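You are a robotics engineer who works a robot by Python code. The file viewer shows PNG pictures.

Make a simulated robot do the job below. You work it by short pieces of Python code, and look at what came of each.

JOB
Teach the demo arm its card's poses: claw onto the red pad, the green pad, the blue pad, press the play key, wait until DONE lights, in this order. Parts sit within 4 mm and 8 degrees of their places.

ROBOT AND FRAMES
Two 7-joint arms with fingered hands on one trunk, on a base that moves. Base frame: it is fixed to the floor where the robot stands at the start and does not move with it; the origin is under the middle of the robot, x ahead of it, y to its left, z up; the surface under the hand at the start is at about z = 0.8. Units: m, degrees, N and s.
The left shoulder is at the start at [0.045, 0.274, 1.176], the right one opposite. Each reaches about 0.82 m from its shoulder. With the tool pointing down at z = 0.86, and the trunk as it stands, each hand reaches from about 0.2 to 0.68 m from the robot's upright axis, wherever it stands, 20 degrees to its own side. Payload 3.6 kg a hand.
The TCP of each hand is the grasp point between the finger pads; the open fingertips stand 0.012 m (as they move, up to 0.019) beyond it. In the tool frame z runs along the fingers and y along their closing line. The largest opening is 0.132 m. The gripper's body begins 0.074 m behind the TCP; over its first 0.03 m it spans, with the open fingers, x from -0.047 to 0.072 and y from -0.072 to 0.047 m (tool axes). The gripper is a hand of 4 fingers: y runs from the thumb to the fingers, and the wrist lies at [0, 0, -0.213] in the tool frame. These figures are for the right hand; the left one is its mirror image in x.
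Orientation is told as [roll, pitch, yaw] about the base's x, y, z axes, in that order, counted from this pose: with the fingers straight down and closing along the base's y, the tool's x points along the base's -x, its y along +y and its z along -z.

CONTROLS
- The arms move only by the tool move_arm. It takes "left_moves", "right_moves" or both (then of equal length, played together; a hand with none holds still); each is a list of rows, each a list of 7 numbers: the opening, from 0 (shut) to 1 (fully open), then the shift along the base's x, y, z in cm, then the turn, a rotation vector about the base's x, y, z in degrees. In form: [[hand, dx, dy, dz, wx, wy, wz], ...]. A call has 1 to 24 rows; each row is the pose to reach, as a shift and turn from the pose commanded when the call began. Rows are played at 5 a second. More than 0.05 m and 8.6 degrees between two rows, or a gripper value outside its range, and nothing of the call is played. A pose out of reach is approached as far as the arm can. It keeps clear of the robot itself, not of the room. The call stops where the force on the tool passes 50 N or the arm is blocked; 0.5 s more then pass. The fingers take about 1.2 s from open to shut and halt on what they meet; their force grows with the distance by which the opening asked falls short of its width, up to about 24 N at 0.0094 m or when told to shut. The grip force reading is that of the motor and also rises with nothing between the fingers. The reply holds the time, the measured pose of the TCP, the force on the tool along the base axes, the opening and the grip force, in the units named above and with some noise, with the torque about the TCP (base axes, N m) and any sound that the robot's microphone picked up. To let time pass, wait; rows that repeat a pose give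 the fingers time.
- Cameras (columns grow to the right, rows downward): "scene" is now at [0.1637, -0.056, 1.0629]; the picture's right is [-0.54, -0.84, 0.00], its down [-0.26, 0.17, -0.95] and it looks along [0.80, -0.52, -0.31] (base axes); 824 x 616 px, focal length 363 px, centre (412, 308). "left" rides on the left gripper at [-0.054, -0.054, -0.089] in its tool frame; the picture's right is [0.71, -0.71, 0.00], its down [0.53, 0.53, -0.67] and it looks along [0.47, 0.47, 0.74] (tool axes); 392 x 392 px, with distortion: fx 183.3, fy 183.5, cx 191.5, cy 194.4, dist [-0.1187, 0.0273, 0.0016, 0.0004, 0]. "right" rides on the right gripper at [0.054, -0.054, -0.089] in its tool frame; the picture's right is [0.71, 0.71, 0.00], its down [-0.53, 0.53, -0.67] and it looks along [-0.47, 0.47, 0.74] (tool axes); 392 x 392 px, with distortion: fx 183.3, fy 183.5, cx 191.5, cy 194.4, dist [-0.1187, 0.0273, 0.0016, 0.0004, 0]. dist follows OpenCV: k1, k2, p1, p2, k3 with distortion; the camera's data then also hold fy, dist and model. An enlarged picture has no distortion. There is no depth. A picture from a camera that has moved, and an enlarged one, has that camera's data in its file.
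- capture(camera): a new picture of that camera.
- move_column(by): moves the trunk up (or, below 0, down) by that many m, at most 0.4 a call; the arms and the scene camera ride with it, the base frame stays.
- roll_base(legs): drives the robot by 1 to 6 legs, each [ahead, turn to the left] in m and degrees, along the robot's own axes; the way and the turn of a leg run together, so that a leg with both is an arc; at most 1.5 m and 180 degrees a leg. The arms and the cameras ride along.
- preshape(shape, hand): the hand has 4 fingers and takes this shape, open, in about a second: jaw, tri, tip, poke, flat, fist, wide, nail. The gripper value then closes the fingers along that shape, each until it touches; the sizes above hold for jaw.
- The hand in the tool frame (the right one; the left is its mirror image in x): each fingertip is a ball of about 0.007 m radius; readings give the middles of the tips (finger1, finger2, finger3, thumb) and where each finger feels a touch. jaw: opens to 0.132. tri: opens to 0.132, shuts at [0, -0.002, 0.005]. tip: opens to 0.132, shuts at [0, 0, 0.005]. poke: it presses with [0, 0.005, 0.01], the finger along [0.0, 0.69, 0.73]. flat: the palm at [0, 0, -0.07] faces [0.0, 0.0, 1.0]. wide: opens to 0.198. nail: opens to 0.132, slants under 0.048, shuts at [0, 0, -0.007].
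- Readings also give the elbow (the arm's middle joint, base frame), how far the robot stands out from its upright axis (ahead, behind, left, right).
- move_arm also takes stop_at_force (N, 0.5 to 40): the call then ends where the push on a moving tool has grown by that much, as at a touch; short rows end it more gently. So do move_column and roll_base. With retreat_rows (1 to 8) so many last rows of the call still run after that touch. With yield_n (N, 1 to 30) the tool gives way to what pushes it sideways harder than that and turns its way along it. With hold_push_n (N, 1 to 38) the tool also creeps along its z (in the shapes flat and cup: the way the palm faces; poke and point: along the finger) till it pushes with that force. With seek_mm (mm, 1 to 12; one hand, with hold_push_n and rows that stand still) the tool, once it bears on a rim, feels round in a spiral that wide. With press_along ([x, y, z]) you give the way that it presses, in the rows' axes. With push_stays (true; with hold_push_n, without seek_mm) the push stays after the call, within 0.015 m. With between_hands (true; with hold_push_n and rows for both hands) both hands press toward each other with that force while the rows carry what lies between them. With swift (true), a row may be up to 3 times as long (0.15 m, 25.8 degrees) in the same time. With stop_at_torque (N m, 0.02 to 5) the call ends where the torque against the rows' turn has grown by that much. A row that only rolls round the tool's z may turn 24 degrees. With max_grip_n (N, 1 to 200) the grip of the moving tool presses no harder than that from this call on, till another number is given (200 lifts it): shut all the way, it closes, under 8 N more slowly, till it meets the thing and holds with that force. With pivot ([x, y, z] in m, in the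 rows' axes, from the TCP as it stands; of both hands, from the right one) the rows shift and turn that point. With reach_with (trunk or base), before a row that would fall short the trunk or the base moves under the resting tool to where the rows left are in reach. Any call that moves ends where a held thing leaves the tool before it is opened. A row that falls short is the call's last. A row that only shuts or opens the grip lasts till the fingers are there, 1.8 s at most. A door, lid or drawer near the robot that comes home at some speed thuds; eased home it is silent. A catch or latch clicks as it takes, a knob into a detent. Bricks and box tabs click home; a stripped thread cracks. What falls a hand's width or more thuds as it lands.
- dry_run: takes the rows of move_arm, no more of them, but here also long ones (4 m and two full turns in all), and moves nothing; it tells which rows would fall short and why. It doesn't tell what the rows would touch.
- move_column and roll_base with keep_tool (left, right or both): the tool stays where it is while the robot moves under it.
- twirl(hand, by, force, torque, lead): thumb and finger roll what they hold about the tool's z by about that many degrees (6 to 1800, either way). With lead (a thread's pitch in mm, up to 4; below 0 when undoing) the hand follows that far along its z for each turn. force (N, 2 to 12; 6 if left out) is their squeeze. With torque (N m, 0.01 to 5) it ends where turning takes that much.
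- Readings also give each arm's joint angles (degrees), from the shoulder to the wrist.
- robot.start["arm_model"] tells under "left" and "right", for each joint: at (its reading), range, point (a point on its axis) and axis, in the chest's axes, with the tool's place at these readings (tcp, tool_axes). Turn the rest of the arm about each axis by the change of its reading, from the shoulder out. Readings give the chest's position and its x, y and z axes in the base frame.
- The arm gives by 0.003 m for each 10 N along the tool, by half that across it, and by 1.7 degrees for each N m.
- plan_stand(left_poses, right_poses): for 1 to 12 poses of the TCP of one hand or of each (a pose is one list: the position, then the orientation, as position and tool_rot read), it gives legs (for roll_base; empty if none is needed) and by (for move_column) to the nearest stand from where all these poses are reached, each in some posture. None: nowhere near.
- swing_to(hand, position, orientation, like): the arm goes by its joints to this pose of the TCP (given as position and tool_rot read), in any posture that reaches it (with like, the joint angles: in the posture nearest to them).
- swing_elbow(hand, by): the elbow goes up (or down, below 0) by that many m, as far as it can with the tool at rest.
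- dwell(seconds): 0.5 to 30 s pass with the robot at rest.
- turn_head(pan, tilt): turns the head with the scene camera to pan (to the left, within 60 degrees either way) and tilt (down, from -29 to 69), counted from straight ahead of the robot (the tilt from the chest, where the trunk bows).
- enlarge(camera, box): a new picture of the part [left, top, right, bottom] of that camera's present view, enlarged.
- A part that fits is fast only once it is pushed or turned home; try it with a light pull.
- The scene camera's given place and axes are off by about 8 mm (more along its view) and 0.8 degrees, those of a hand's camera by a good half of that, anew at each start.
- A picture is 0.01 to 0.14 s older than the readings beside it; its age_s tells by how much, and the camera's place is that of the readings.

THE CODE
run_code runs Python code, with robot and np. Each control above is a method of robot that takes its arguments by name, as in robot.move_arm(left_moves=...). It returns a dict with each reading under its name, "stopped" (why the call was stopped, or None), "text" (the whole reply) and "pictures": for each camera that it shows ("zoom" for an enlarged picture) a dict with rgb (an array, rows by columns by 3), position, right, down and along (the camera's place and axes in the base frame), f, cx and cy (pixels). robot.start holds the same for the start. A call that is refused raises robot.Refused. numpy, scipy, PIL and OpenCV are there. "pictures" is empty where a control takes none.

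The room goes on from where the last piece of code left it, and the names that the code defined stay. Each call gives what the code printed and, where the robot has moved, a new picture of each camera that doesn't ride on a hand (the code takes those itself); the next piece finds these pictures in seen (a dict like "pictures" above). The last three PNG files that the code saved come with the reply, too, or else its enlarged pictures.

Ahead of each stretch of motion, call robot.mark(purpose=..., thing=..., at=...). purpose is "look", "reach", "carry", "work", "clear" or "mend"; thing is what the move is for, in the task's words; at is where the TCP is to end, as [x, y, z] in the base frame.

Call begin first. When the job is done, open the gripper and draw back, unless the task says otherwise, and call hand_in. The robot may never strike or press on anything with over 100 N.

Request:
begin()

```text
The code runs in /workdir/runs/start0.
clock: 0.0
left_position: [0.4192, -0.0141, 1.1235]
left_tool_rot: [-0.1, 0.0, 0.1]
left_wrist_force: [-0.1, 0.3, 0.1]
left_torque: [-0.01, 0.0, 0.04]
left_finger_gap: 0.1318
left_grip_force: 0.1
left_shape: jaw
left_fingertips: [[-0.0738, -0.0001, 0.0049], [-0.0003, 0.0734, 0.0048], [0.0728, -0.0003, 0.0058], [0.0006, -0.073, 0.0053]]
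left_joint angles: [115.1, 27.5, -76.7, 79.6, -65.1, 93.5, -12.7]
left_elbow: [0.3237, 0.2624, 1.3073]
right_position: [0.3585, -0.3236, 1.1728]
right_tool_rot: [0.0, 0.0, 0.0]
right_wrist_force: [0.1, -0.3, 0.1]
right_torque: [-0.01, 0.02, -0.02]
right_finger_gap: 0.1317
right_grip_force: 0.0
right_shape: jaw
right_fingertips: [[0.0723, 0.0001, 0.0046], [-0.0002, 0.0719, 0.0048], [-0.0715, 0.0007, 0.0053], [0.0001, -0.0735, 0.0049]]
right_joint angles: [86.8, 80.7, -43.4, 112.0, -62.5, 115.2, 150.0]
right_elbow: [0.2052, -0.534, 1.2541]
trunk travel left (down, up): [-0.425, 0.251]
robot x, y, heading: [-0.0029, 0.0017, 0.3]
stands out: [0.5, 0.25, 0.346, 0.601]
chest position: [0.0078, 0.0005, 1.148]
chest axes: [[0.9996, 0.0, -0.0295], [0.0, 1.0, 0.0], [0.0295, 0.0, 0.9996]]
head pan, tilt: [-32.8, 18.2]
at 0 s; pictures: scene
```

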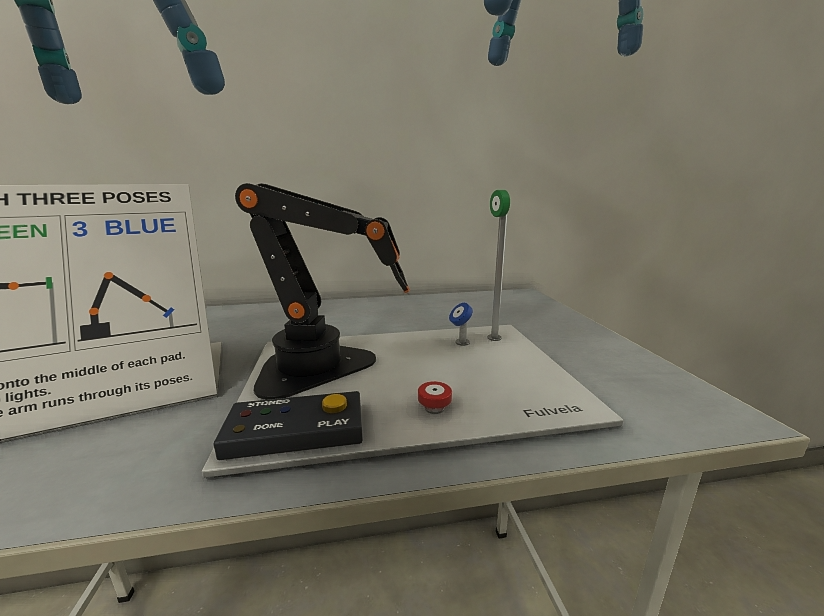

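```python
from PIL import Image
import cv2
def sv(p,name):
    Image.fromarray(np.asarray(p['rgb']).astype(np.uint8)).save(name)
s0=robot.start['pictures']['scene']
print({k:v for k,v in s0.items() if k!='rgb'})
print(robot.start.keys())
print(robot.start['arm_model'])
l=robot.capture(camera='left');r=robot.capture(camera='right')
print(l['text'])
L0=l['pictures']['left'];R0=r['pictures']['right']
for p in (L0,R0): print({k:v for k,v in p.items() if k!='rgb'})
Image.fromarray(L0['rgb']).resize((900,900),Image.LANCZOS).save('l.png')
Image.fromarray(R0['rgb']).resize((900,900),Image.LANCZOS).save('r.png')
z=robot.enlarge(camera='scene',box=[0,170,260,450]);sv(z['pictures']['zoom'],'z.png')
```

```text
{'position': array([ 0.1637, -0.056 ,  1.0629]), 'right': array([-5.424e-01, -8.401e-01,  4.000e-04]), 'down': array([-0.2635,  0.1697, -0.9496]), 'along': array([ 0.7977, -0.5152, -0.3134]), 'f': 362.9, 'cx': 412.0, 'cy': 308.0, 'age_s': 0.074}
dict_keys(['stopped', 'text', 'clock', 'left_position', 'left_tool_rot', 'left_wrist_force', 'left_torque', 'left_finger_gap', 'left_grip_force', 'left_shape', 'left_fingertips', 'left_joint angles', 'left_elbow', 'right_position', 'right_tool_rot', 'right_wrist_force', 'right_torque', 'right_finger_gap', 'right_grip_force', 'right_shape', 'right_fingertips', 'right_joint angles', 'right_elbow', 'trunk travel left (down, up)', 'robot x, y, heading', 'stands out', 'chest position', 'chest axes', 'head pan, tilt', 'pictures', 'arm_model'])
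{'left': {'at': [115.1, 27.47, -76.66, 79.63, -65.07, 93.53, -12.72], 'range': [[-66.0, 170.0], [-23.0, 147.0], [-147.0, 147.0], [2.0, 144.0], [-164.0, 164.0], [-115.0, 115.0], [-172.0, 172.0]], 'point': [[0.019, 0.2146, 0.0015], [0.0371, 0.2742, 0.0288], [0.1205, 0.2786, 0.0712], [0.3167, 0.2598, 0.1696], [0.3621, 0.1767, 0.1889], [0.405, -0.014, 0.2024], [0.4066, -0.014, 0.1474]], 'axis': [[0.0003, -0.9554, -0.2955], [-0.425, -0.2676, 0.8648], [-0.8906, -0.0471, -0.4523], [0.4508, 0.0384, -0.8918], [-0.2187, 0.9734, -0.0687], [0.9748, 0.2211, 0.0296], [-0.0304, 0.0004, 0.9995]], 'slides': [False, False, False, False, False, False, False], 'tcp': [0.4114, -0.014, -0.0104], 'tool_axes': [[-0.9995, -0.0009, -0.0304], [-0.0009, 1.0, -0.0004], [0.0304, -0.0004, -0.9995]]}, 'right': {'at': [86.85, 80.69, -43.42, 111.96, -62.55, 115.23, 149.95], 'range': [[-66.0, 170.0], [-23.0, 147.0], [-147.0, 147.0], [2.0, 144.0], [-164.0, 164.0], [-115.0, 115.0], [-172.0, 172.0]], 'point': [[0.019, -0.2145, 0.0015], [0.039, -0.2769, 0.0197], [0.0807, -0.3576, 0.0423], [0.197, -0.5315, 0.1116], [0.2567, -0.4771, 0.1648], [0.3428, -0.3237, 0.2508], [0.3445, -0.3237, 0.1958]], 'axis': [[-0.0003, -0.9553, 0.2956], [-0.0542, -0.2951, -0.9539], [0.4453, -0.8622, 0.2415], [-0.6119, -0.0962, 0.785], [0.4398, 0.7836, 0.4388], [-0.8655, 0.5003, -0.0261], [0.0296, -0.0008, -0.9996]], 'slides': [False, False, False, False, False, False, False], 'tcp': [0.3491, -0.3238, 0.038], 'tool_axes': [[-0.9996, -0.0004, -0.0296], [-0.0004, 1.0, -0.0008], [0.0296, -0.0008, -0.9996]]}}
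taken
{'position': array([ 0.4725, -0.069 ,  1.2109]), 'right': array([-0.7067, -0.7075,  0.0018]), 'down': array([-0.5253,  0.5263,  0.6687]), 'along': array([-0.4741,  0.4716, -0.7436]), 'f': 183.3, 'cx': 191.5, 'cy': 194.4, 'fy': 183.5, 'dist': array([-0.1187,  0.0273,  0.0016,  0.0004,  0.    ]), 'model': 'radial', 'age_s': 0.088}
{'position': array([ 0.3065, -0.377 ,  1.2627]), 'right': array([-0.7074,  0.7068, -0.0014]), 'down': array([0.5258, 0.5275, 0.6673]), 'along': array([ 0.4723,  0.4713, -0.7448]), 'f': 183.3, 'cx': 191.5, 'cy': 194.4, 'fy': 183.5, 'dist': array([-0.1187,  0.0273,  0.0016,  0.0004,  0.    ]), 'model': 'radial', 'age_s': 0.094}
at 0 s; pictures: l.png, r.png, z.png
```

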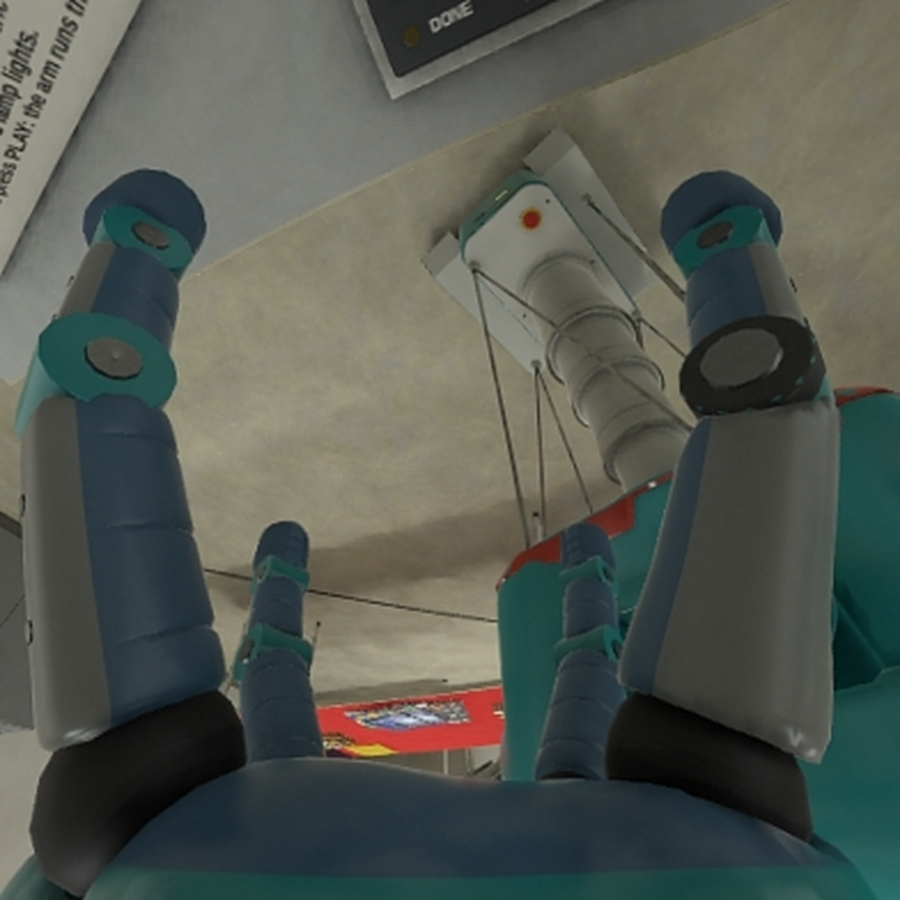

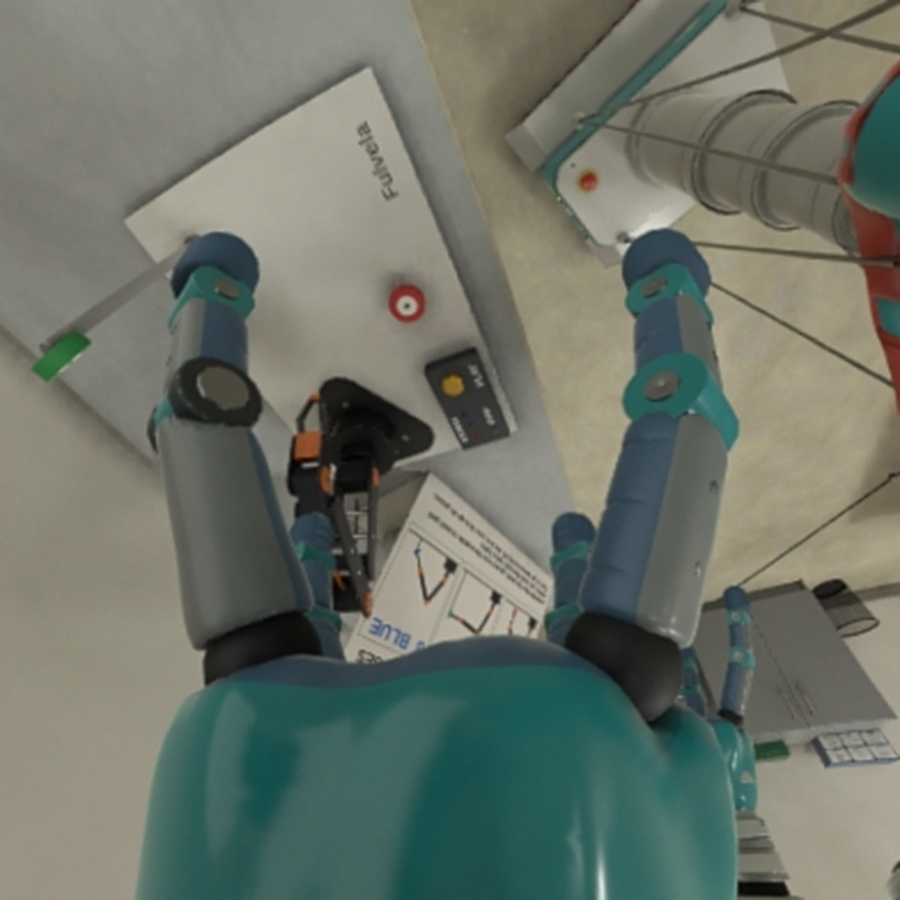

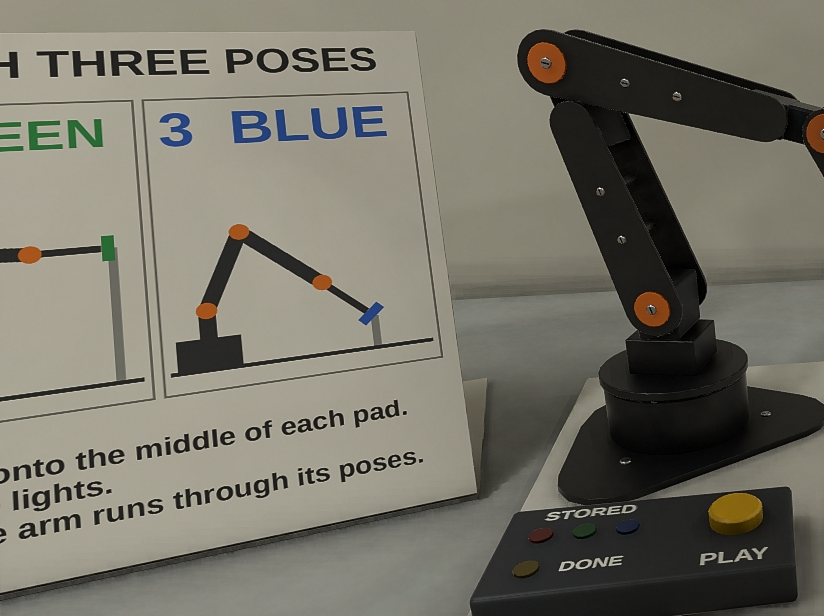

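```python
Z={}
def zoom(cam,box,name):
    p=robot.enlarge(camera=cam,box=box)['pictures']['zoom']; sv(p,name+'.png'); Z[name]=p
    print(name,p['rgb'].shape,{k:np.round(v,4) for k,v in p.items() if k not in('rgb','model')})
    return p
S0=robot.capture(camera='scene')['pictures']['scene']
zoom('scene',[210,160,530,400],'a1')
zoom('scene',[320,195,460,300],'a2')
zoom('scene',[390,170,550,430],'a3')
```

```text
a1 (616, 824, 3) {'position': array([ 0.1637, -0.056 ,  1.0629]), 'right': array([-5.424e-01, -8.401e-01,  4.000e-04]), 'down': array([-0.2635,  0.1697, -0.9496]), 'along': array([ 0.7977, -0.5152, -0.3134]), 'f': np.float64(931.4), 'cx': np.float64(519.8), 'cy': np.float64(379.9), 'age_s': np.float64(0.074)}
a2 (616, 824, 3) {'position': array([ 0.1637, -0.056 ,  1.0629]), 'right': array([-5.424e-01, -8.401e-01,  4.000e-04]), 'down': array([-0.2635,  0.1697, -0.9496]), 'along': array([ 0.7977, -0.5152, -0.3134]), 'f': np.float64(2129.0), 'cx': np.float64(541.1), 'cy': np.float64(662.9), 'age_s': np.float64(0.074)}
a3 (616, 824, 3) {'position': array([ 0.1637, -0.056 ,  1.0629]), 'right': array([-5.424e-01, -8.401e-01,  4.000e-04]), 'down': array([-0.2635,  0.1697, -0.9496]), 'along': array([ 0.7977, -0.5152, -0.3134]), 'f': np.float64(859.8), 'cx': np.float64(274.6), 'cy': np.float64(327.0), 'age_s': np.float64(0.074)}
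at 0 s; pictures: a1.png, a2.png, a3.png
```

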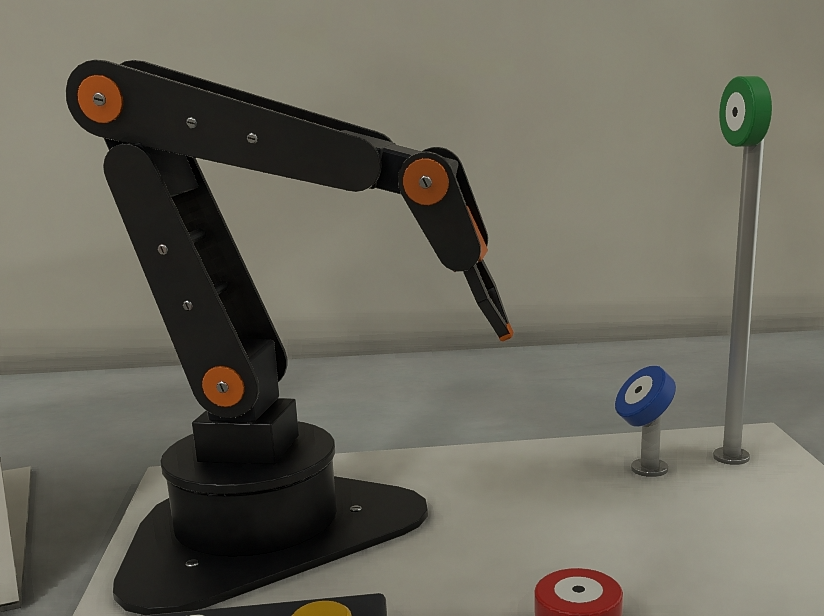

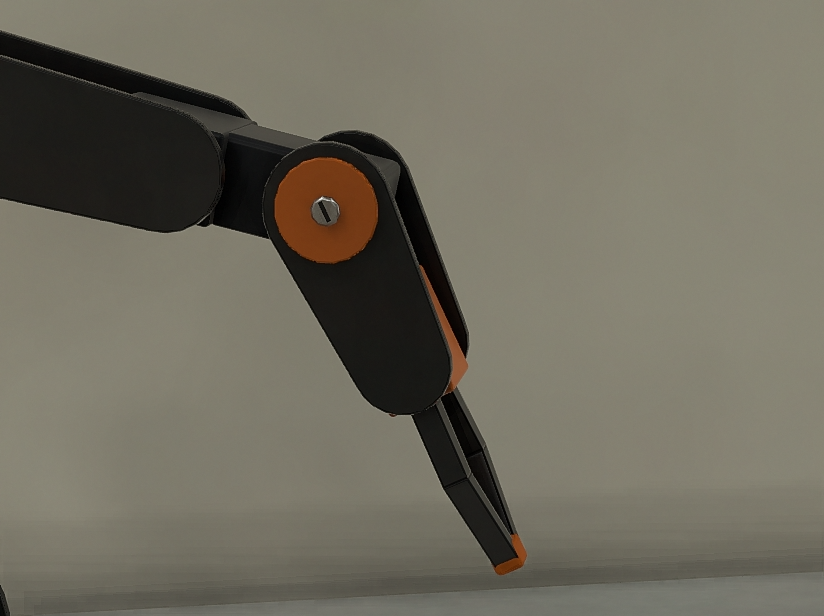

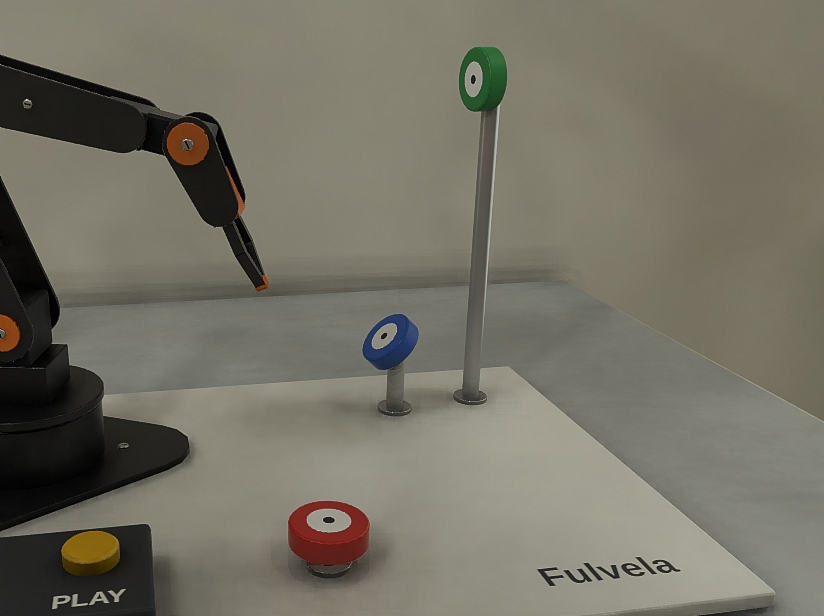

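```python
zoom('right',[110,150,230,290],'r1')
zoom('right',[0,20,230,200],'r2')
zoom('scene',[190,300,470,490],'a4')
```

```text
r1 (392, 392, 3) {'position': array([ 0.3065, -0.377 ,  1.2627]), 'right': array([-0.7074,  0.7068, -0.0014]), 'down': array([0.5258, 0.5275, 0.6673]), 'along': array([ 0.4723,  0.4713, -0.7448]), 'f': np.float64(490.2), 'cx': np.float64(257.7), 'cy': np.float64(122.6), 'age_s': np.float64(0.094)}
r2 (392, 392, 3) {'position': array([ 0.3065, -0.377 ,  1.2627]), 'right': array([-0.7074,  0.7068, -0.0014]), 'down': array([0.5258, 0.5275, 0.6673]), 'along': array([ 0.4723,  0.4713, -0.7448]), 'f': np.float64(273.5), 'cx': np.float64(327.8), 'cy': np.float64(341.2), 'age_s': np.float64(0.094)}
a4 (616, 824, 3) {'position': array([ 0.1637, -0.056 ,  1.0629]), 'right': array([-5.424e-01, -8.401e-01,  4.000e-04]), 'down': array([-0.2635,  0.1697, -0.9496]), 'along': array([ 0.7977, -0.5152, -0.3134]), 'f': np.float64(1067.9), 'cx': np.float64(653.3), 'cy': np.float64(52.0), 'age_s': np.float64(0.074)}
at 0 s; pictures: r1.png, r2.png, a4.png
```

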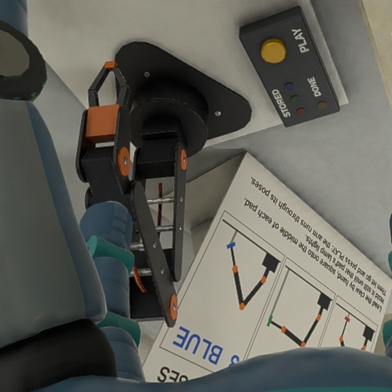

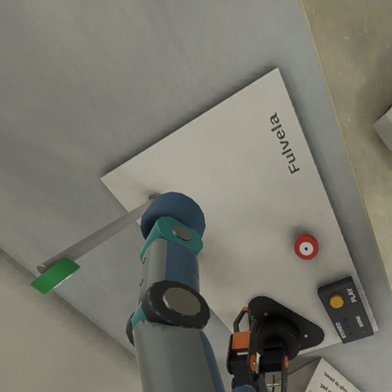

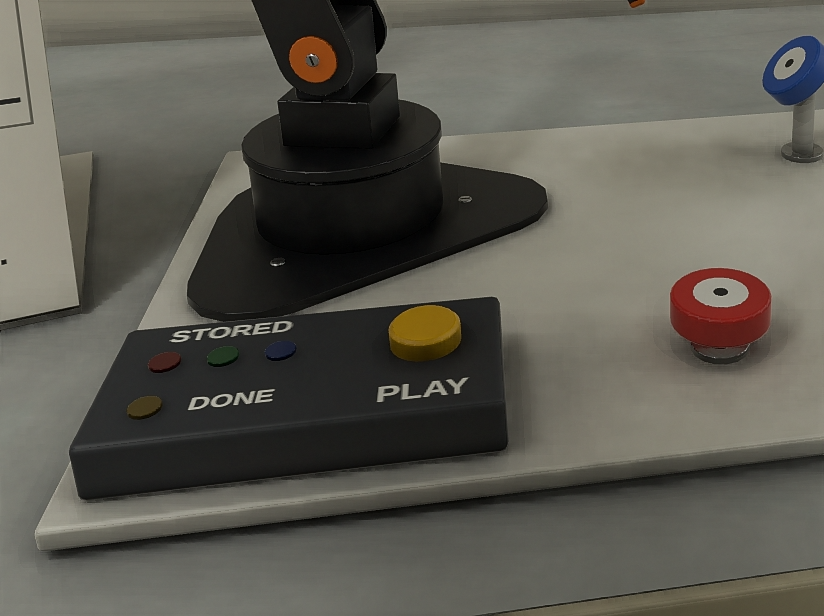

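```python
robot.mark(purpose="look",thing="the demo arm's card",at=[0.3585,-0.3236,1.1728])
r=robot.turn_head(pan=-8,tilt=20)
print(r['text'])
S1=robot.capture(camera='scene')['pictures']['scene']
print({k:v for k,v in S1.items() if k!='rgb'})
zoom('scene',[40,170,400,440],'c1')
```

```text
clock: 1.3
left_position: [0.4189, -0.0145, 1.1224]
left_tool_rot: [-0.1, 0.0, 0.0]
left_wrist_force: [0.3, 0.1, 0.7]
left_torque: [0.0, -0.04, 0.01]
left_finger_gap: 0.1318
left_grip_force: 0.0
left_shape: jaw
left_fingertips: [[-0.0738, -0.0001, 0.0049], [-0.0003, 0.0734, 0.0048], [0.0728, -0.0003, 0.0058], [0.0006, -0.073, 0.0053]]
left_joint angles: [115.1, 27.4, -76.7, 79.7, -65.1, 93.5, -12.7]
left_elbow: [0.3237, 0.2624, 1.3073]
right_position: [0.3586, -0.3233, 1.1725]
right_tool_rot: [0.0, 0.1, 0.0]
right_wrist_force: [-0.4, 0.2, -0.1]
right_torque: [-0.02, 0.04, -0.02]
right_finger_gap: 0.1317
right_grip_force: 0.1
right_shape: jaw
right_fingertips: [[0.0723, 0.0001, 0.0046], [-0.0002, 0.0719, 0.0048], [-0.0715, 0.0007, 0.0053], [0.0001, -0.0735, 0.0049]]
right_joint angles: [86.8, 80.6, -43.5, 112.0, -62.6, 115.2, 150.0]
right_elbow: [0.2088, -0.5307, 1.2515]
trunk travel left (down, up): [-0.425, 0.251]
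robot x, y, heading: [-0.0029, 0.0017, 0.3]
stands out: [0.499, 0.25, 0.346, 0.601]
chest position: [0.0078, 0.0005, 1.148]
chest axes: [[0.9996, 0.0, -0.0295], [0.0, 1.0, 0.0], [0.0295, 0.0, 0.9996]]
head pan, tilt: [-8.0, 20.0]
{'position': array([ 0.1789, -0.0143,  1.0597]), 'right': array([-1.386e-01, -9.903e-01,  1.000e-04]), 'down': array([-0.3396,  0.0475, -0.9394]), 'along': array([ 0.9303, -0.1302, -0.3429]), 'f': 362.9, 'cx': 412.0, 'cy': 308.0, 'age_s': 0.07}
c1 (616, 824, 3) {'position': array([ 0.1789, -0.0143,  1.0597]), 'right': array([-1.386e-01, -9.903e-01,  1.000e-04]), 'down': array([-0.3396,  0.0475, -0.9394]), 'along': array([ 0.9303, -0.1302, -0.3429]), 'f': np.float64(827.9), 'cx': np.float64(850.0), 'cy': np.float64(314.8), 'age_s': np.float64(0.07)}
at 1 s; pictures: scene, c1.png
```

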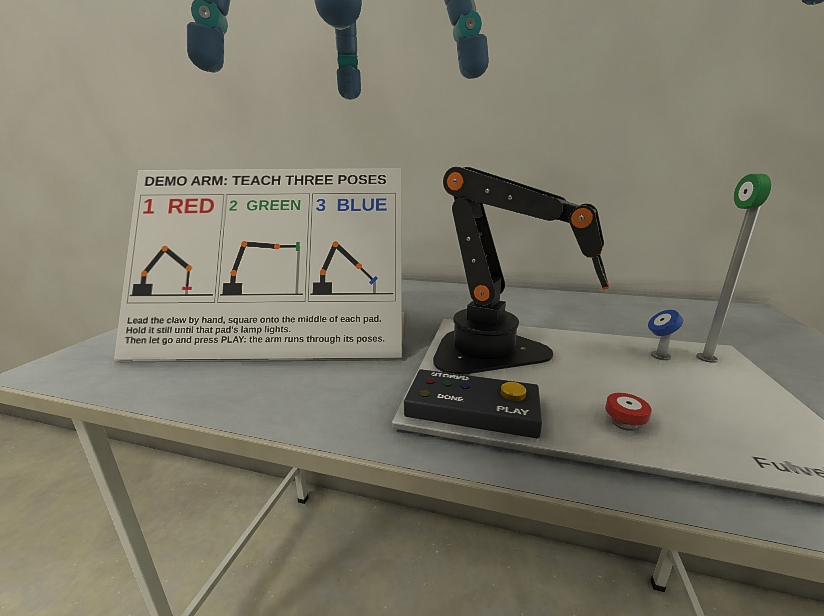

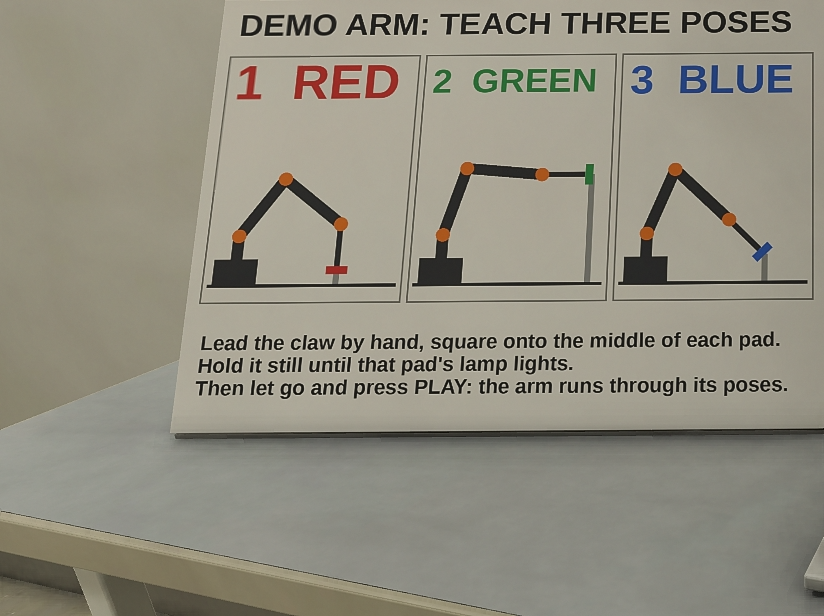

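```python
zoom('scene',[420,150,660,330],'b1')
zoom('scene',[590,160,824,450],'b2')
zoom('scene',[120,190,400,310],'b3')
```

```text
b1 (616, 824, 3) {'position': array([ 0.1789, -0.0143,  1.0597]), 'right': array([-1.386e-01, -9.903e-01,  1.000e-04]), 'down': array([-0.3396,  0.0475, -0.9394]), 'along': array([ 0.9303, -0.1302, -0.3429]), 'f': np.float64(1241.9), 'cx': np.float64(-26.0), 'cy': np.float64(540.7), 'age_s': np.float64(0.07)}
b2 (616, 824, 3) {'position': array([ 0.1789, -0.0143,  1.0597]), 'right': array([-1.386e-01, -9.903e-01,  1.000e-04]), 'down': array([-0.3396,  0.0475, -0.9394]), 'along': array([ 0.9303, -0.1302, -0.3429]), 'f': np.float64(770.8), 'cx': np.float64(-51.1), 'cy': np.float64(314.4), 'age_s': np.float64(0.07)}
b3 (616, 824, 3) {'position': array([ 0.1789, -0.0143,  1.0597]), 'right': array([-1.386e-01, -9.903e-01,  1.000e-04]), 'down': array([-0.3396,  0.0475, -0.9394]), 'along': array([ 0.9303, -0.1302, -0.3429]), 'f': np.float64(1067.9), 'cx': np.float64(859.3), 'cy': np.float64(478.7), 'age_s': np.float64(0.07)}
at 1 s; pictures: b1.png, b2.png, b3.png
```

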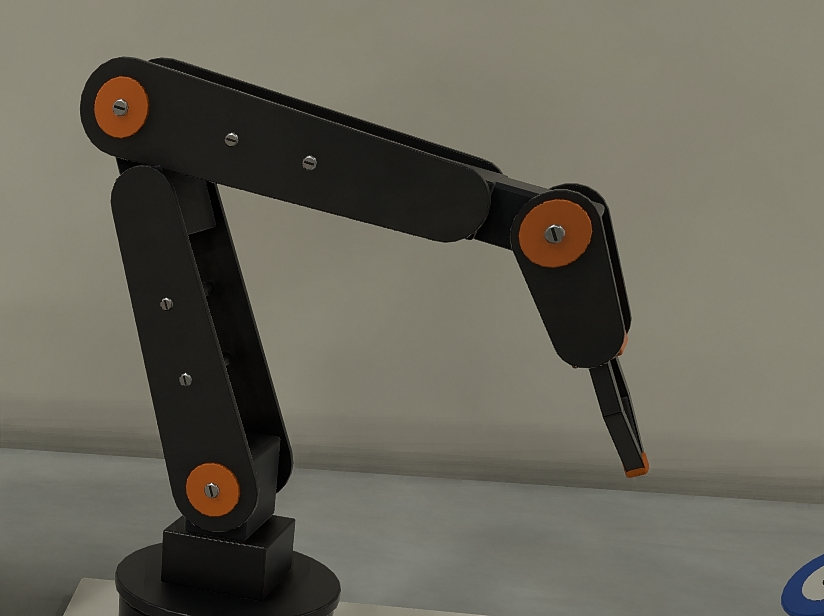

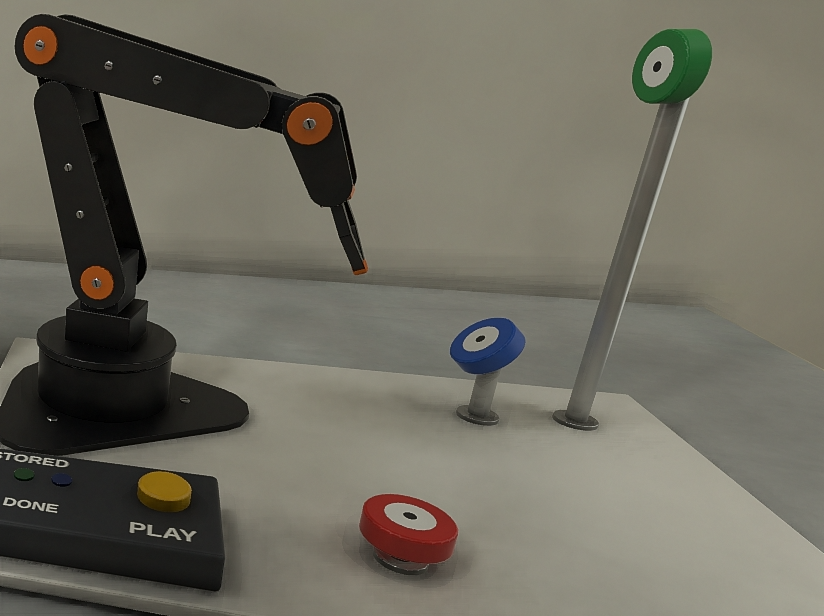

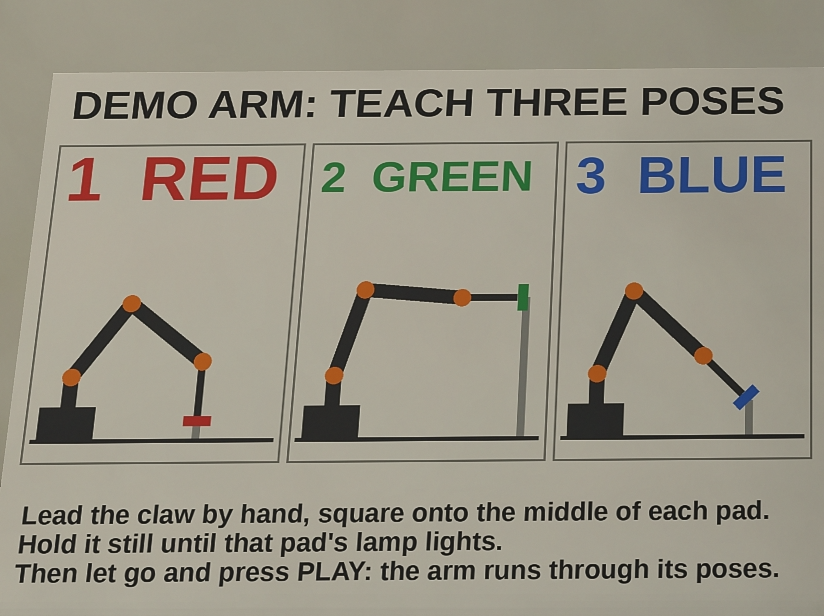

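```python
def zoomup(cam,box,name,k=2.3):
    p=robot.enlarge(camera=cam,box=box)['pictures']['zoom']; Z[name]=p
    im=np.asarray(p['rgb']).astype(np.float32)
    im=(255*(im/255)**0.7).astype(np.uint8)
    im=cv2.resize(im,None,fx=2,fy=2,interpolation=cv2.INTER_CUBIC)
    Image.fromarray(im).save(name+'.png')
    print(name,p['rgb'].shape,p['f'],p['cx'],p['cy'],p['position'])
    return p
zoomup('right',[115,160,185,230],'r3')
zoomup('right',[160,115,230,200],'r4')
zoomup('right',[115,205,185,275],'r5')
```

```text
r3 (392, 392, 3) 997.8 427.2 193.0 [ 0.3066 -0.3768  1.2623]
r4 (392, 392, 3) 822.6 179.7 366.7 [ 0.3066 -0.3768  1.2623]
r5 (392, 392, 3) 979.6 426.5 -56.6 [ 0.3066 -0.3768  1.2623]
at 1 s; pictures: r3.png, r4.png, r5.png
```

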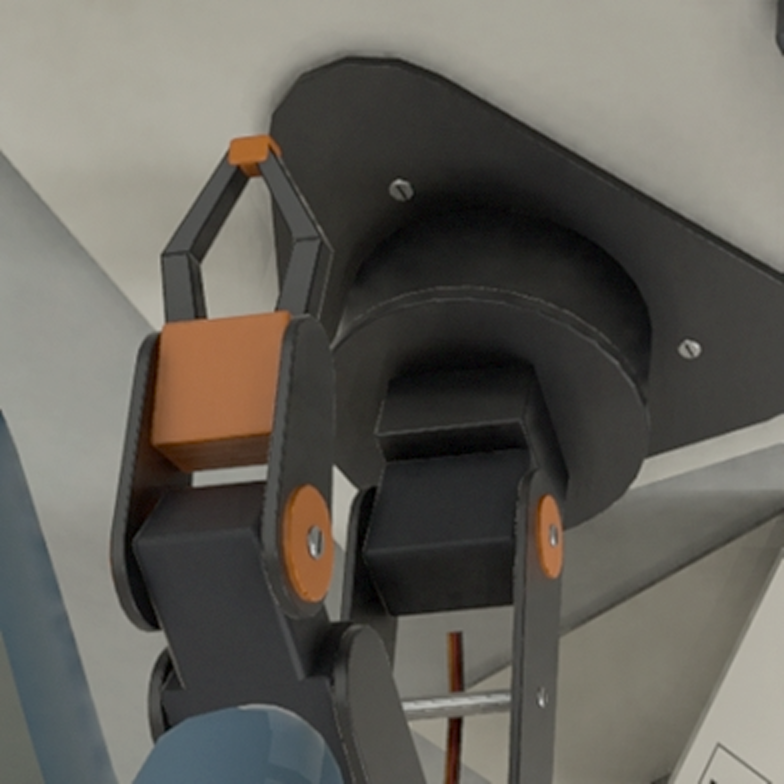

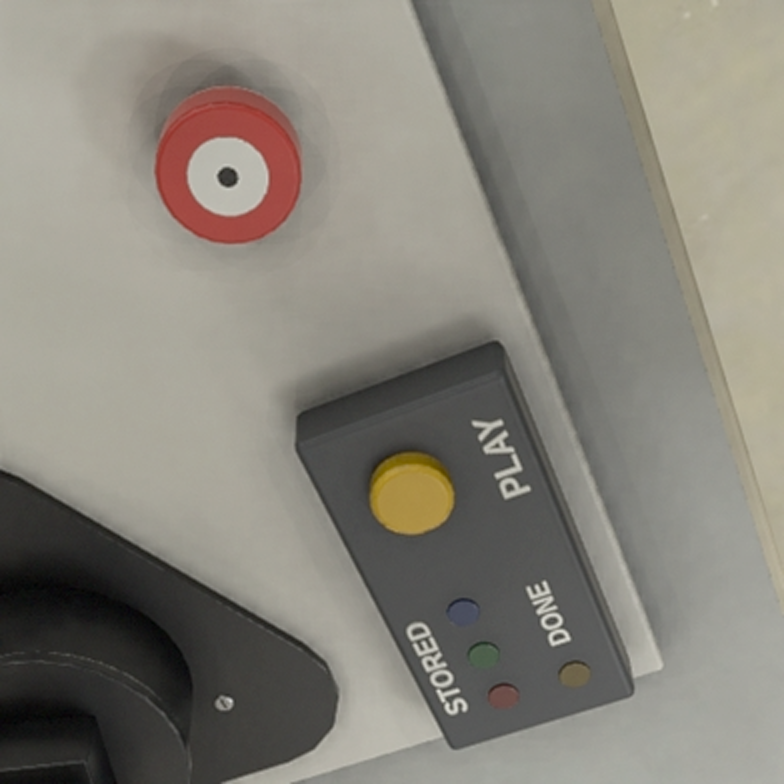

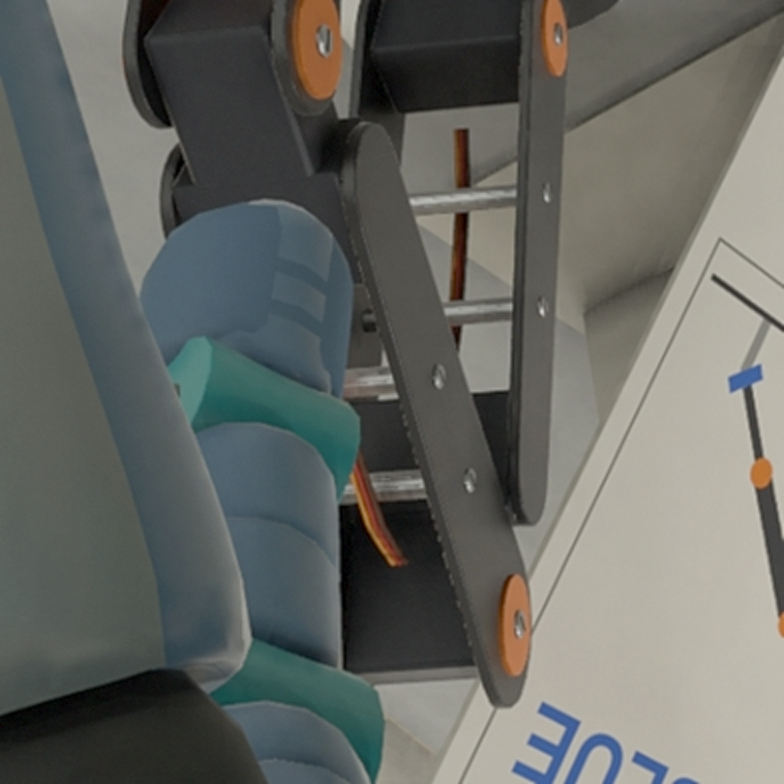

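```python
def ray(p,u,v):
    x=(u-p['cx'])/p['f'];y=(v-p['cy'])/p.get('fy',p['f'])
    if 'dist' in p and p['dist'] is not None:
        K=np.array([[p['f'],0,p['cx']],[0,p.get('fy',p['f']),p['cy']],[0,0,1]])
        x,y=cv2.undistortPoints(np.array([[[u,v]]],float),K,np.array(p['dist'],float))[0,0]
    d=np.array(p['along'])+x*np.array(p['right'])+y*np.array(p['down'])
    return np.array(p['position']),d/np.linalg.norm(d)
def tri(rs):
    A=np.zeros((3,3));b=np.zeros(3)
    for o,d in rs:
        M=np.eye(3)-np.outer(d,d);A+=M;b+=M@o
    X=np.linalg.solve(A,b)
    return X,[np.linalg.norm(np.cross(X-o,d))*1000 for o,d in rs]
h=lambda u,v:((u+.5)/2-.5,(v+.5)/2-.5)
obs={
 'wrist':[('a2',325.5,211),('a1',425.5,182),('b1',554.5,233.5),('r3',*h(315,542))],
 'elbow':[('a1',98.5,99),('b1',120,107),('r5',*h(519,625))],
 'shoulder':[('a1',222.5,386.5),('b1',211.5,491),('r3',*h(553,536))],
 'f1':[('a1',191,122),('b1',231,139.5),('r5',*h(470,480))],
 'f2':[('a1',252,138),('b1',309.5,162.5),('r5',*h(439,376))],
 'u1':[('a1',162.5,249),('b1',166,303.5),('r5',*h(542,307))],
 'u2':[('a1',187,305),('b1',185,379.5),('r5',*h(546,192))],
 'red':[('a3',329,520),('a4',720.5,292),('b2',409.5,516),('r4',*h(227.5,176.5))],
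 'play':[('a4',424,325),('b2',164.5,487),('r4',*h(411.5,498))],
 'ps1':[('a4',464.5,199),('b2',184.5,400),('r3',*h(400.5,189.5))],
 'ps2':[('a4',277.5,262),('b2',51.5,418.5),('r3',*h(689,349))],
 'tip':[('a2',512,566),('b1',638,471),('r3',*h(251,146))],
 'lampb':[('a4',280.5,349),('b2',61.5,479),('r4',*h(463,612))],
 'lampg':[('a4',222,354.5),('b2',23,473.5),('r4',*h(484,655))],
 'done':[('a4',144,405.5),('r4',*h(574,674))],
 'green':[('a3',473,79),('a1',734.5,111.5),('b2',657,66.5)],
 'blue':[('a3',383.5,336),('a1',638,389.5),('b2',480,338.5)],
}
for k,o in obs.items():
    X,e=tri([ray(Z[n],u,v) for n,u,v in o]);print(k,X.round(4),np.round(e,1))
zoomup('right',[0,125,60,185],'r6')
zoomup('right',[40,70,110,140],'r7')
zoomup('right',[130,10,200,80],'r8')
```

```text
wrist [ 0.5613 -0.2599  1.0139] [0.1 0.2 2.  2. ]
elbow [ 0.6504 -0.1366  1.0506] [0.5 3.1 3.3]
shoulder [ 0.6206 -0.1712  0.9115] [0.9 2.2 1.8]
f1 [ 0.6255 -0.1713  1.0403] [0.7 2.9 3.2]
f2 [ 0.6082 -0.194   1.0334] [0.5 2.7 2.9]
u1 [ 0.6351 -0.1535  0.9812] [0.6 2.7 2.6]
u2 [ 0.6298 -0.1608  0.9533] [0.6 2.5 2.5]
red [ 0.457  -0.2757  0.8439] [0.9 0.8 1.  0.7]
play [ 0.4931 -0.1688  0.8459] [0.9 1.5 1.3]
ps1 [ 0.6194 -0.2375  0.827 ] [0.9 1.6 0.9]
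ps2 [ 0.6084 -0.1432  0.8253] [1.1 2.3 1.5]
tip [ 0.5543 -0.2996  0.9344] [0.9 1.2 0.3]
lampb [ 0.5143 -0.1223  0.8407] [0.9 2.1 1.8]
lampg [ 0.5218 -0.1038  0.8408] [1.  2.4 2.2]
done [ 0.505  -0.0773  0.8406] [1.2 1.2]
green [ 0.5733 -0.4707  1.0415] [0.2 0.4 0.6]
blue [ 0.5965 -0.4254  0.8706] [0.3 0.2 0.5]
r6 (392, 392, 3) 918.8 1094.3 420.8 [ 0.3066 -0.3768  1.2623]
r7 (392, 392, 3) 820.8 770.2 639.1 [ 0.3066 -0.3768  1.2623]
r8 (392, 392, 3) 805.0 328.8 919.9 [ 0.3066 -0.3768  1.2623]
at 1 s; pictures: r6.png, r7.png, r8.png
```

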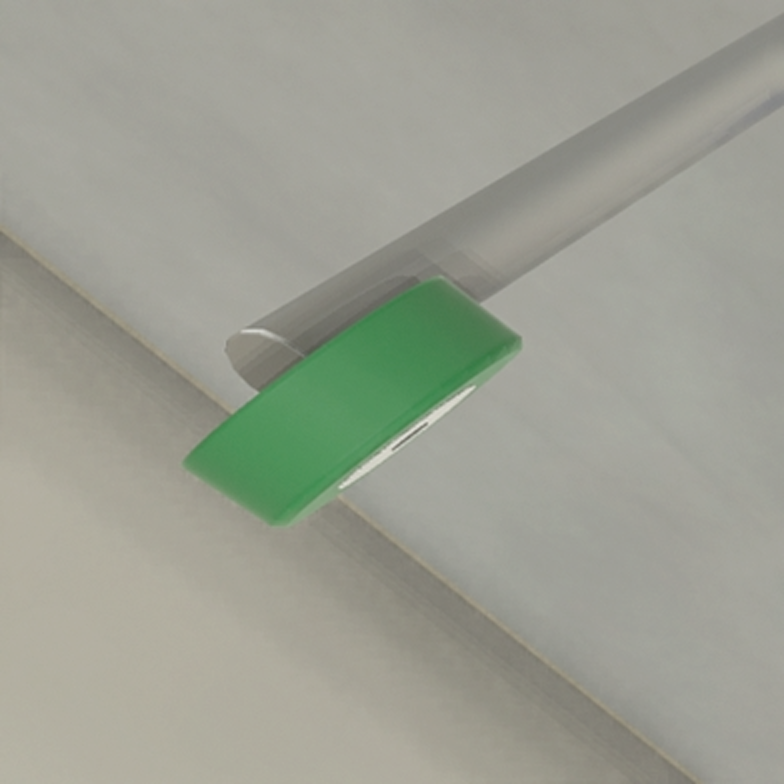

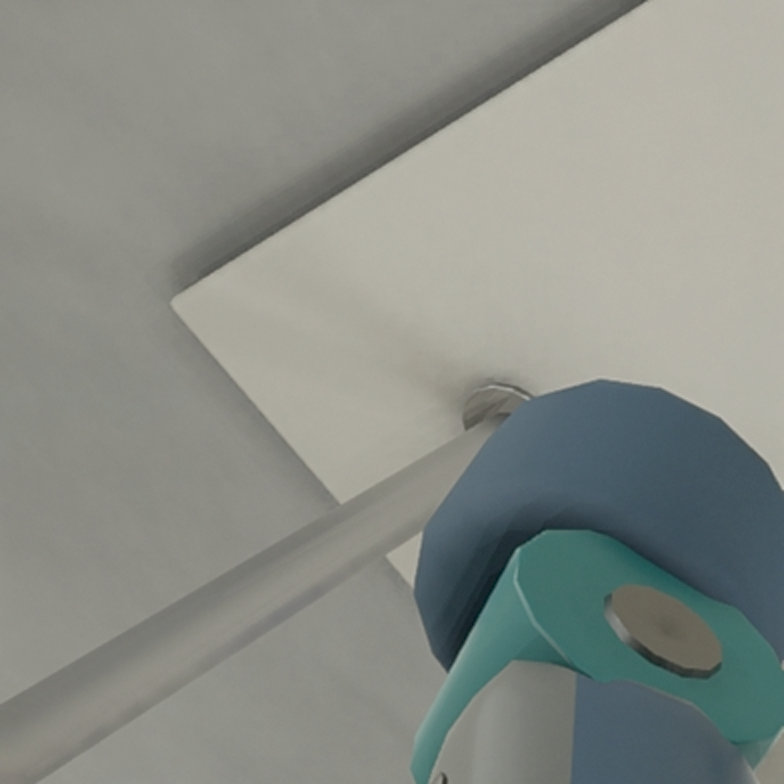

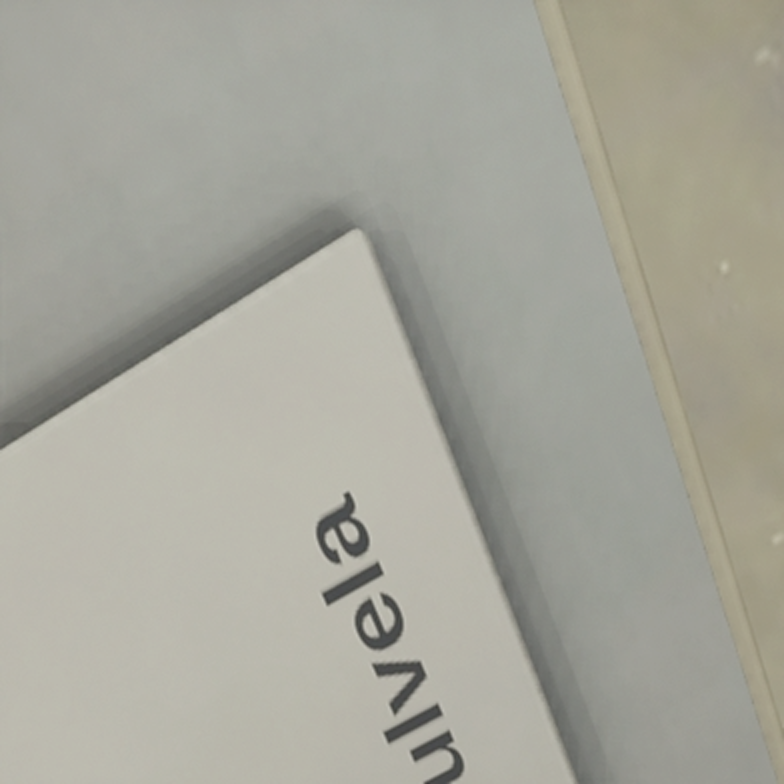

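```python
zoom('scene',[170,0,380,120],'f1')
zoom('scene',[320,0,520,120],'f2')
zoom('scene',[540,185,650,300],'b4')
```

```text
f1 (616, 824, 3) {'position': array([ 0.1789, -0.0143,  1.0597]), 'right': array([-1.386e-01, -9.903e-01,  1.000e-04]), 'down': array([-0.3396,  0.0475, -0.9394]), 'along': array([ 0.9303, -0.1302, -0.3429]), 'f': np.float64(1423.9), 'cx': np.float64(949.6), 'cy': np.float64(1208.5), 'age_s': np.float64(0.07)}
f2 (616, 824, 3) {'position': array([ 0.1789, -0.0143,  1.0597]), 'right': array([-1.386e-01, -9.903e-01,  1.000e-04]), 'down': array([-0.3396,  0.0475, -0.9394]), 'along': array([ 0.9303, -0.1302, -0.3429]), 'f': np.float64(1495.1), 'cx': np.float64(379.0), 'cy': np.float64(1269.0), 'age_s': np.float64(0.07)}
b4 (616, 824, 3) {'position': array([ 0.1789, -0.0143,  1.0597]), 'right': array([-1.386e-01, -9.903e-01,  1.000e-04]), 'down': array([-0.3396,  0.0475, -0.9394]), 'along': array([ 0.9303, -0.1302, -0.3429]), 'f': np.float64(1943.8), 'cx': np.float64(-568.2), 'cy': np.float64(658.9), 'age_s': np.float64(0.07)}
at 1 s; pictures: f1.png, f2.png, b4.png
```

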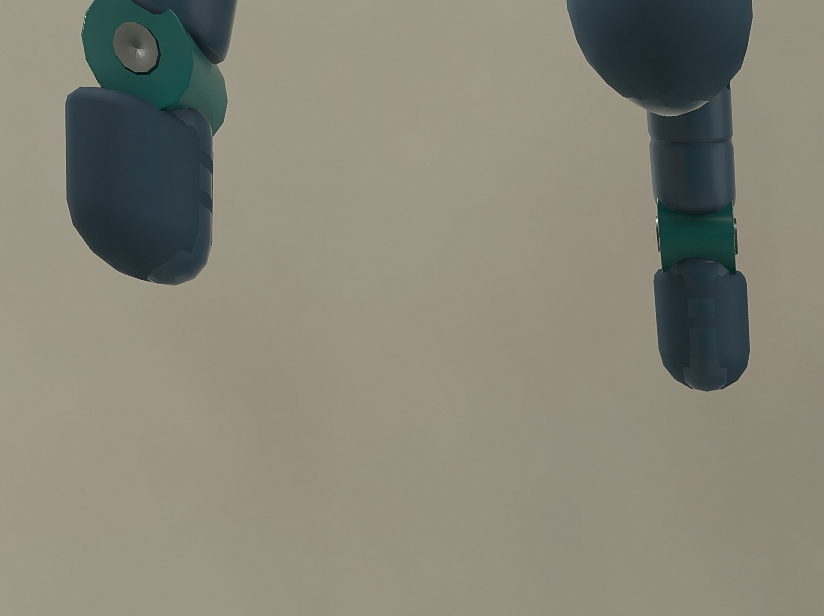

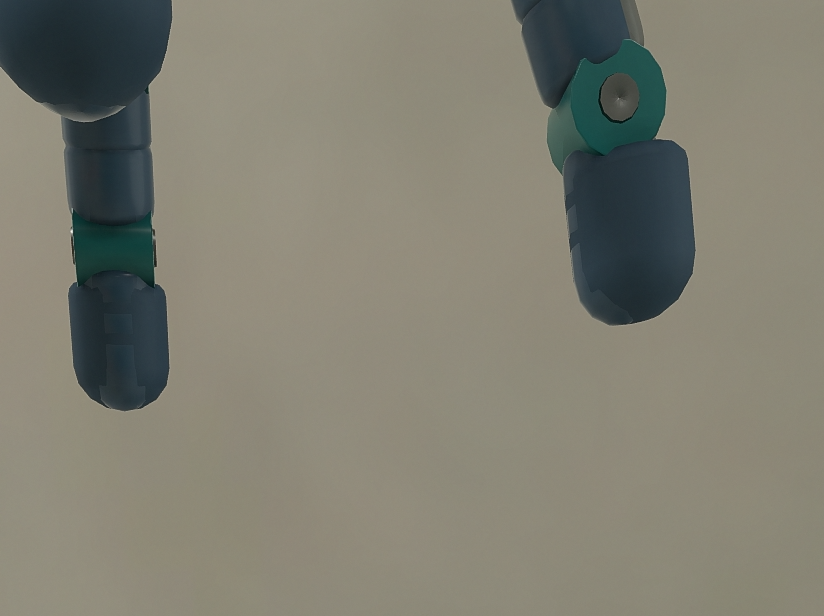

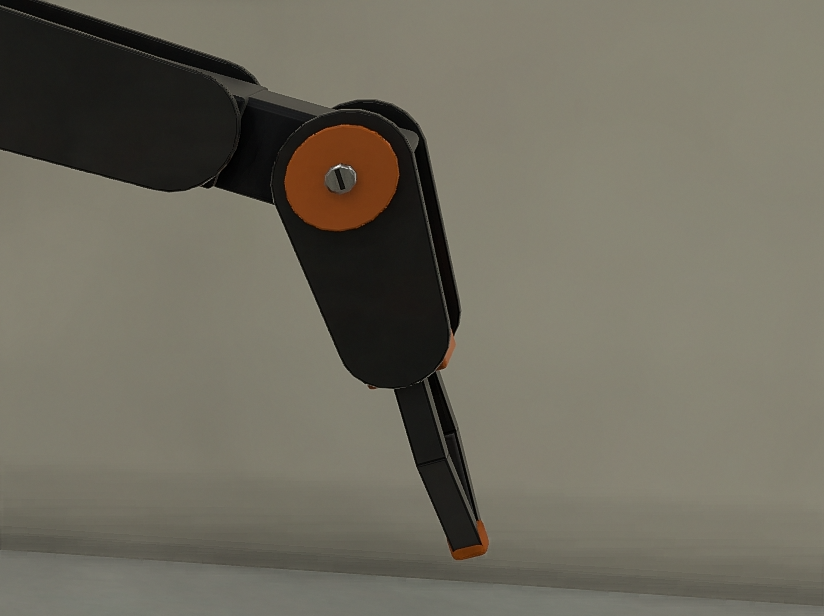

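```python
zoom('scene',[420,270,560,380],'b5')
zoom('scene',[620,280,760,385],'b6')
zoom('scene',[680,140,820,245],'b7')
```

```text
b5 (616, 824, 3) {'position': array([ 0.1789, -0.0143,  1.0597]), 'right': array([-1.386e-01, -9.903e-01,  1.000e-04]), 'down': array([-0.3396,  0.0475, -0.9394]), 'along': array([ 0.9303, -0.1302, -0.3429]), 'f': np.float64(2032.2), 'cx': np.float64(-24.8), 'cy': np.float64(212.8), 'age_s': np.float64(0.07)}
b6 (616, 824, 3) {'position': array([ 0.1789, -0.0143,  1.0597]), 'right': array([-1.386e-01, -9.903e-01,  1.000e-04]), 'down': array([-0.3396,  0.0475, -0.9394]), 'along': array([ 0.9303, -0.1302, -0.3429]), 'f': np.float64(2129.0), 'cx': np.float64(-1218.9), 'cy': np.float64(164.3), 'age_s': np.float64(0.07)}
b7 (616, 824, 3) {'position': array([ 0.1789, -0.0143,  1.0597]), 'right': array([-1.386e-01, -9.903e-01,  1.000e-04]), 'down': array([-0.3396,  0.0475, -0.9394]), 'along': array([ 0.9303, -0.1302, -0.3429]), 'f': np.float64(2129.0), 'cx': np.float64(-1570.9), 'cy': np.float64(985.6), 'age_s': np.float64(0.07)}
at 1 s; pictures: b5.png, b6.png, b7.png
```

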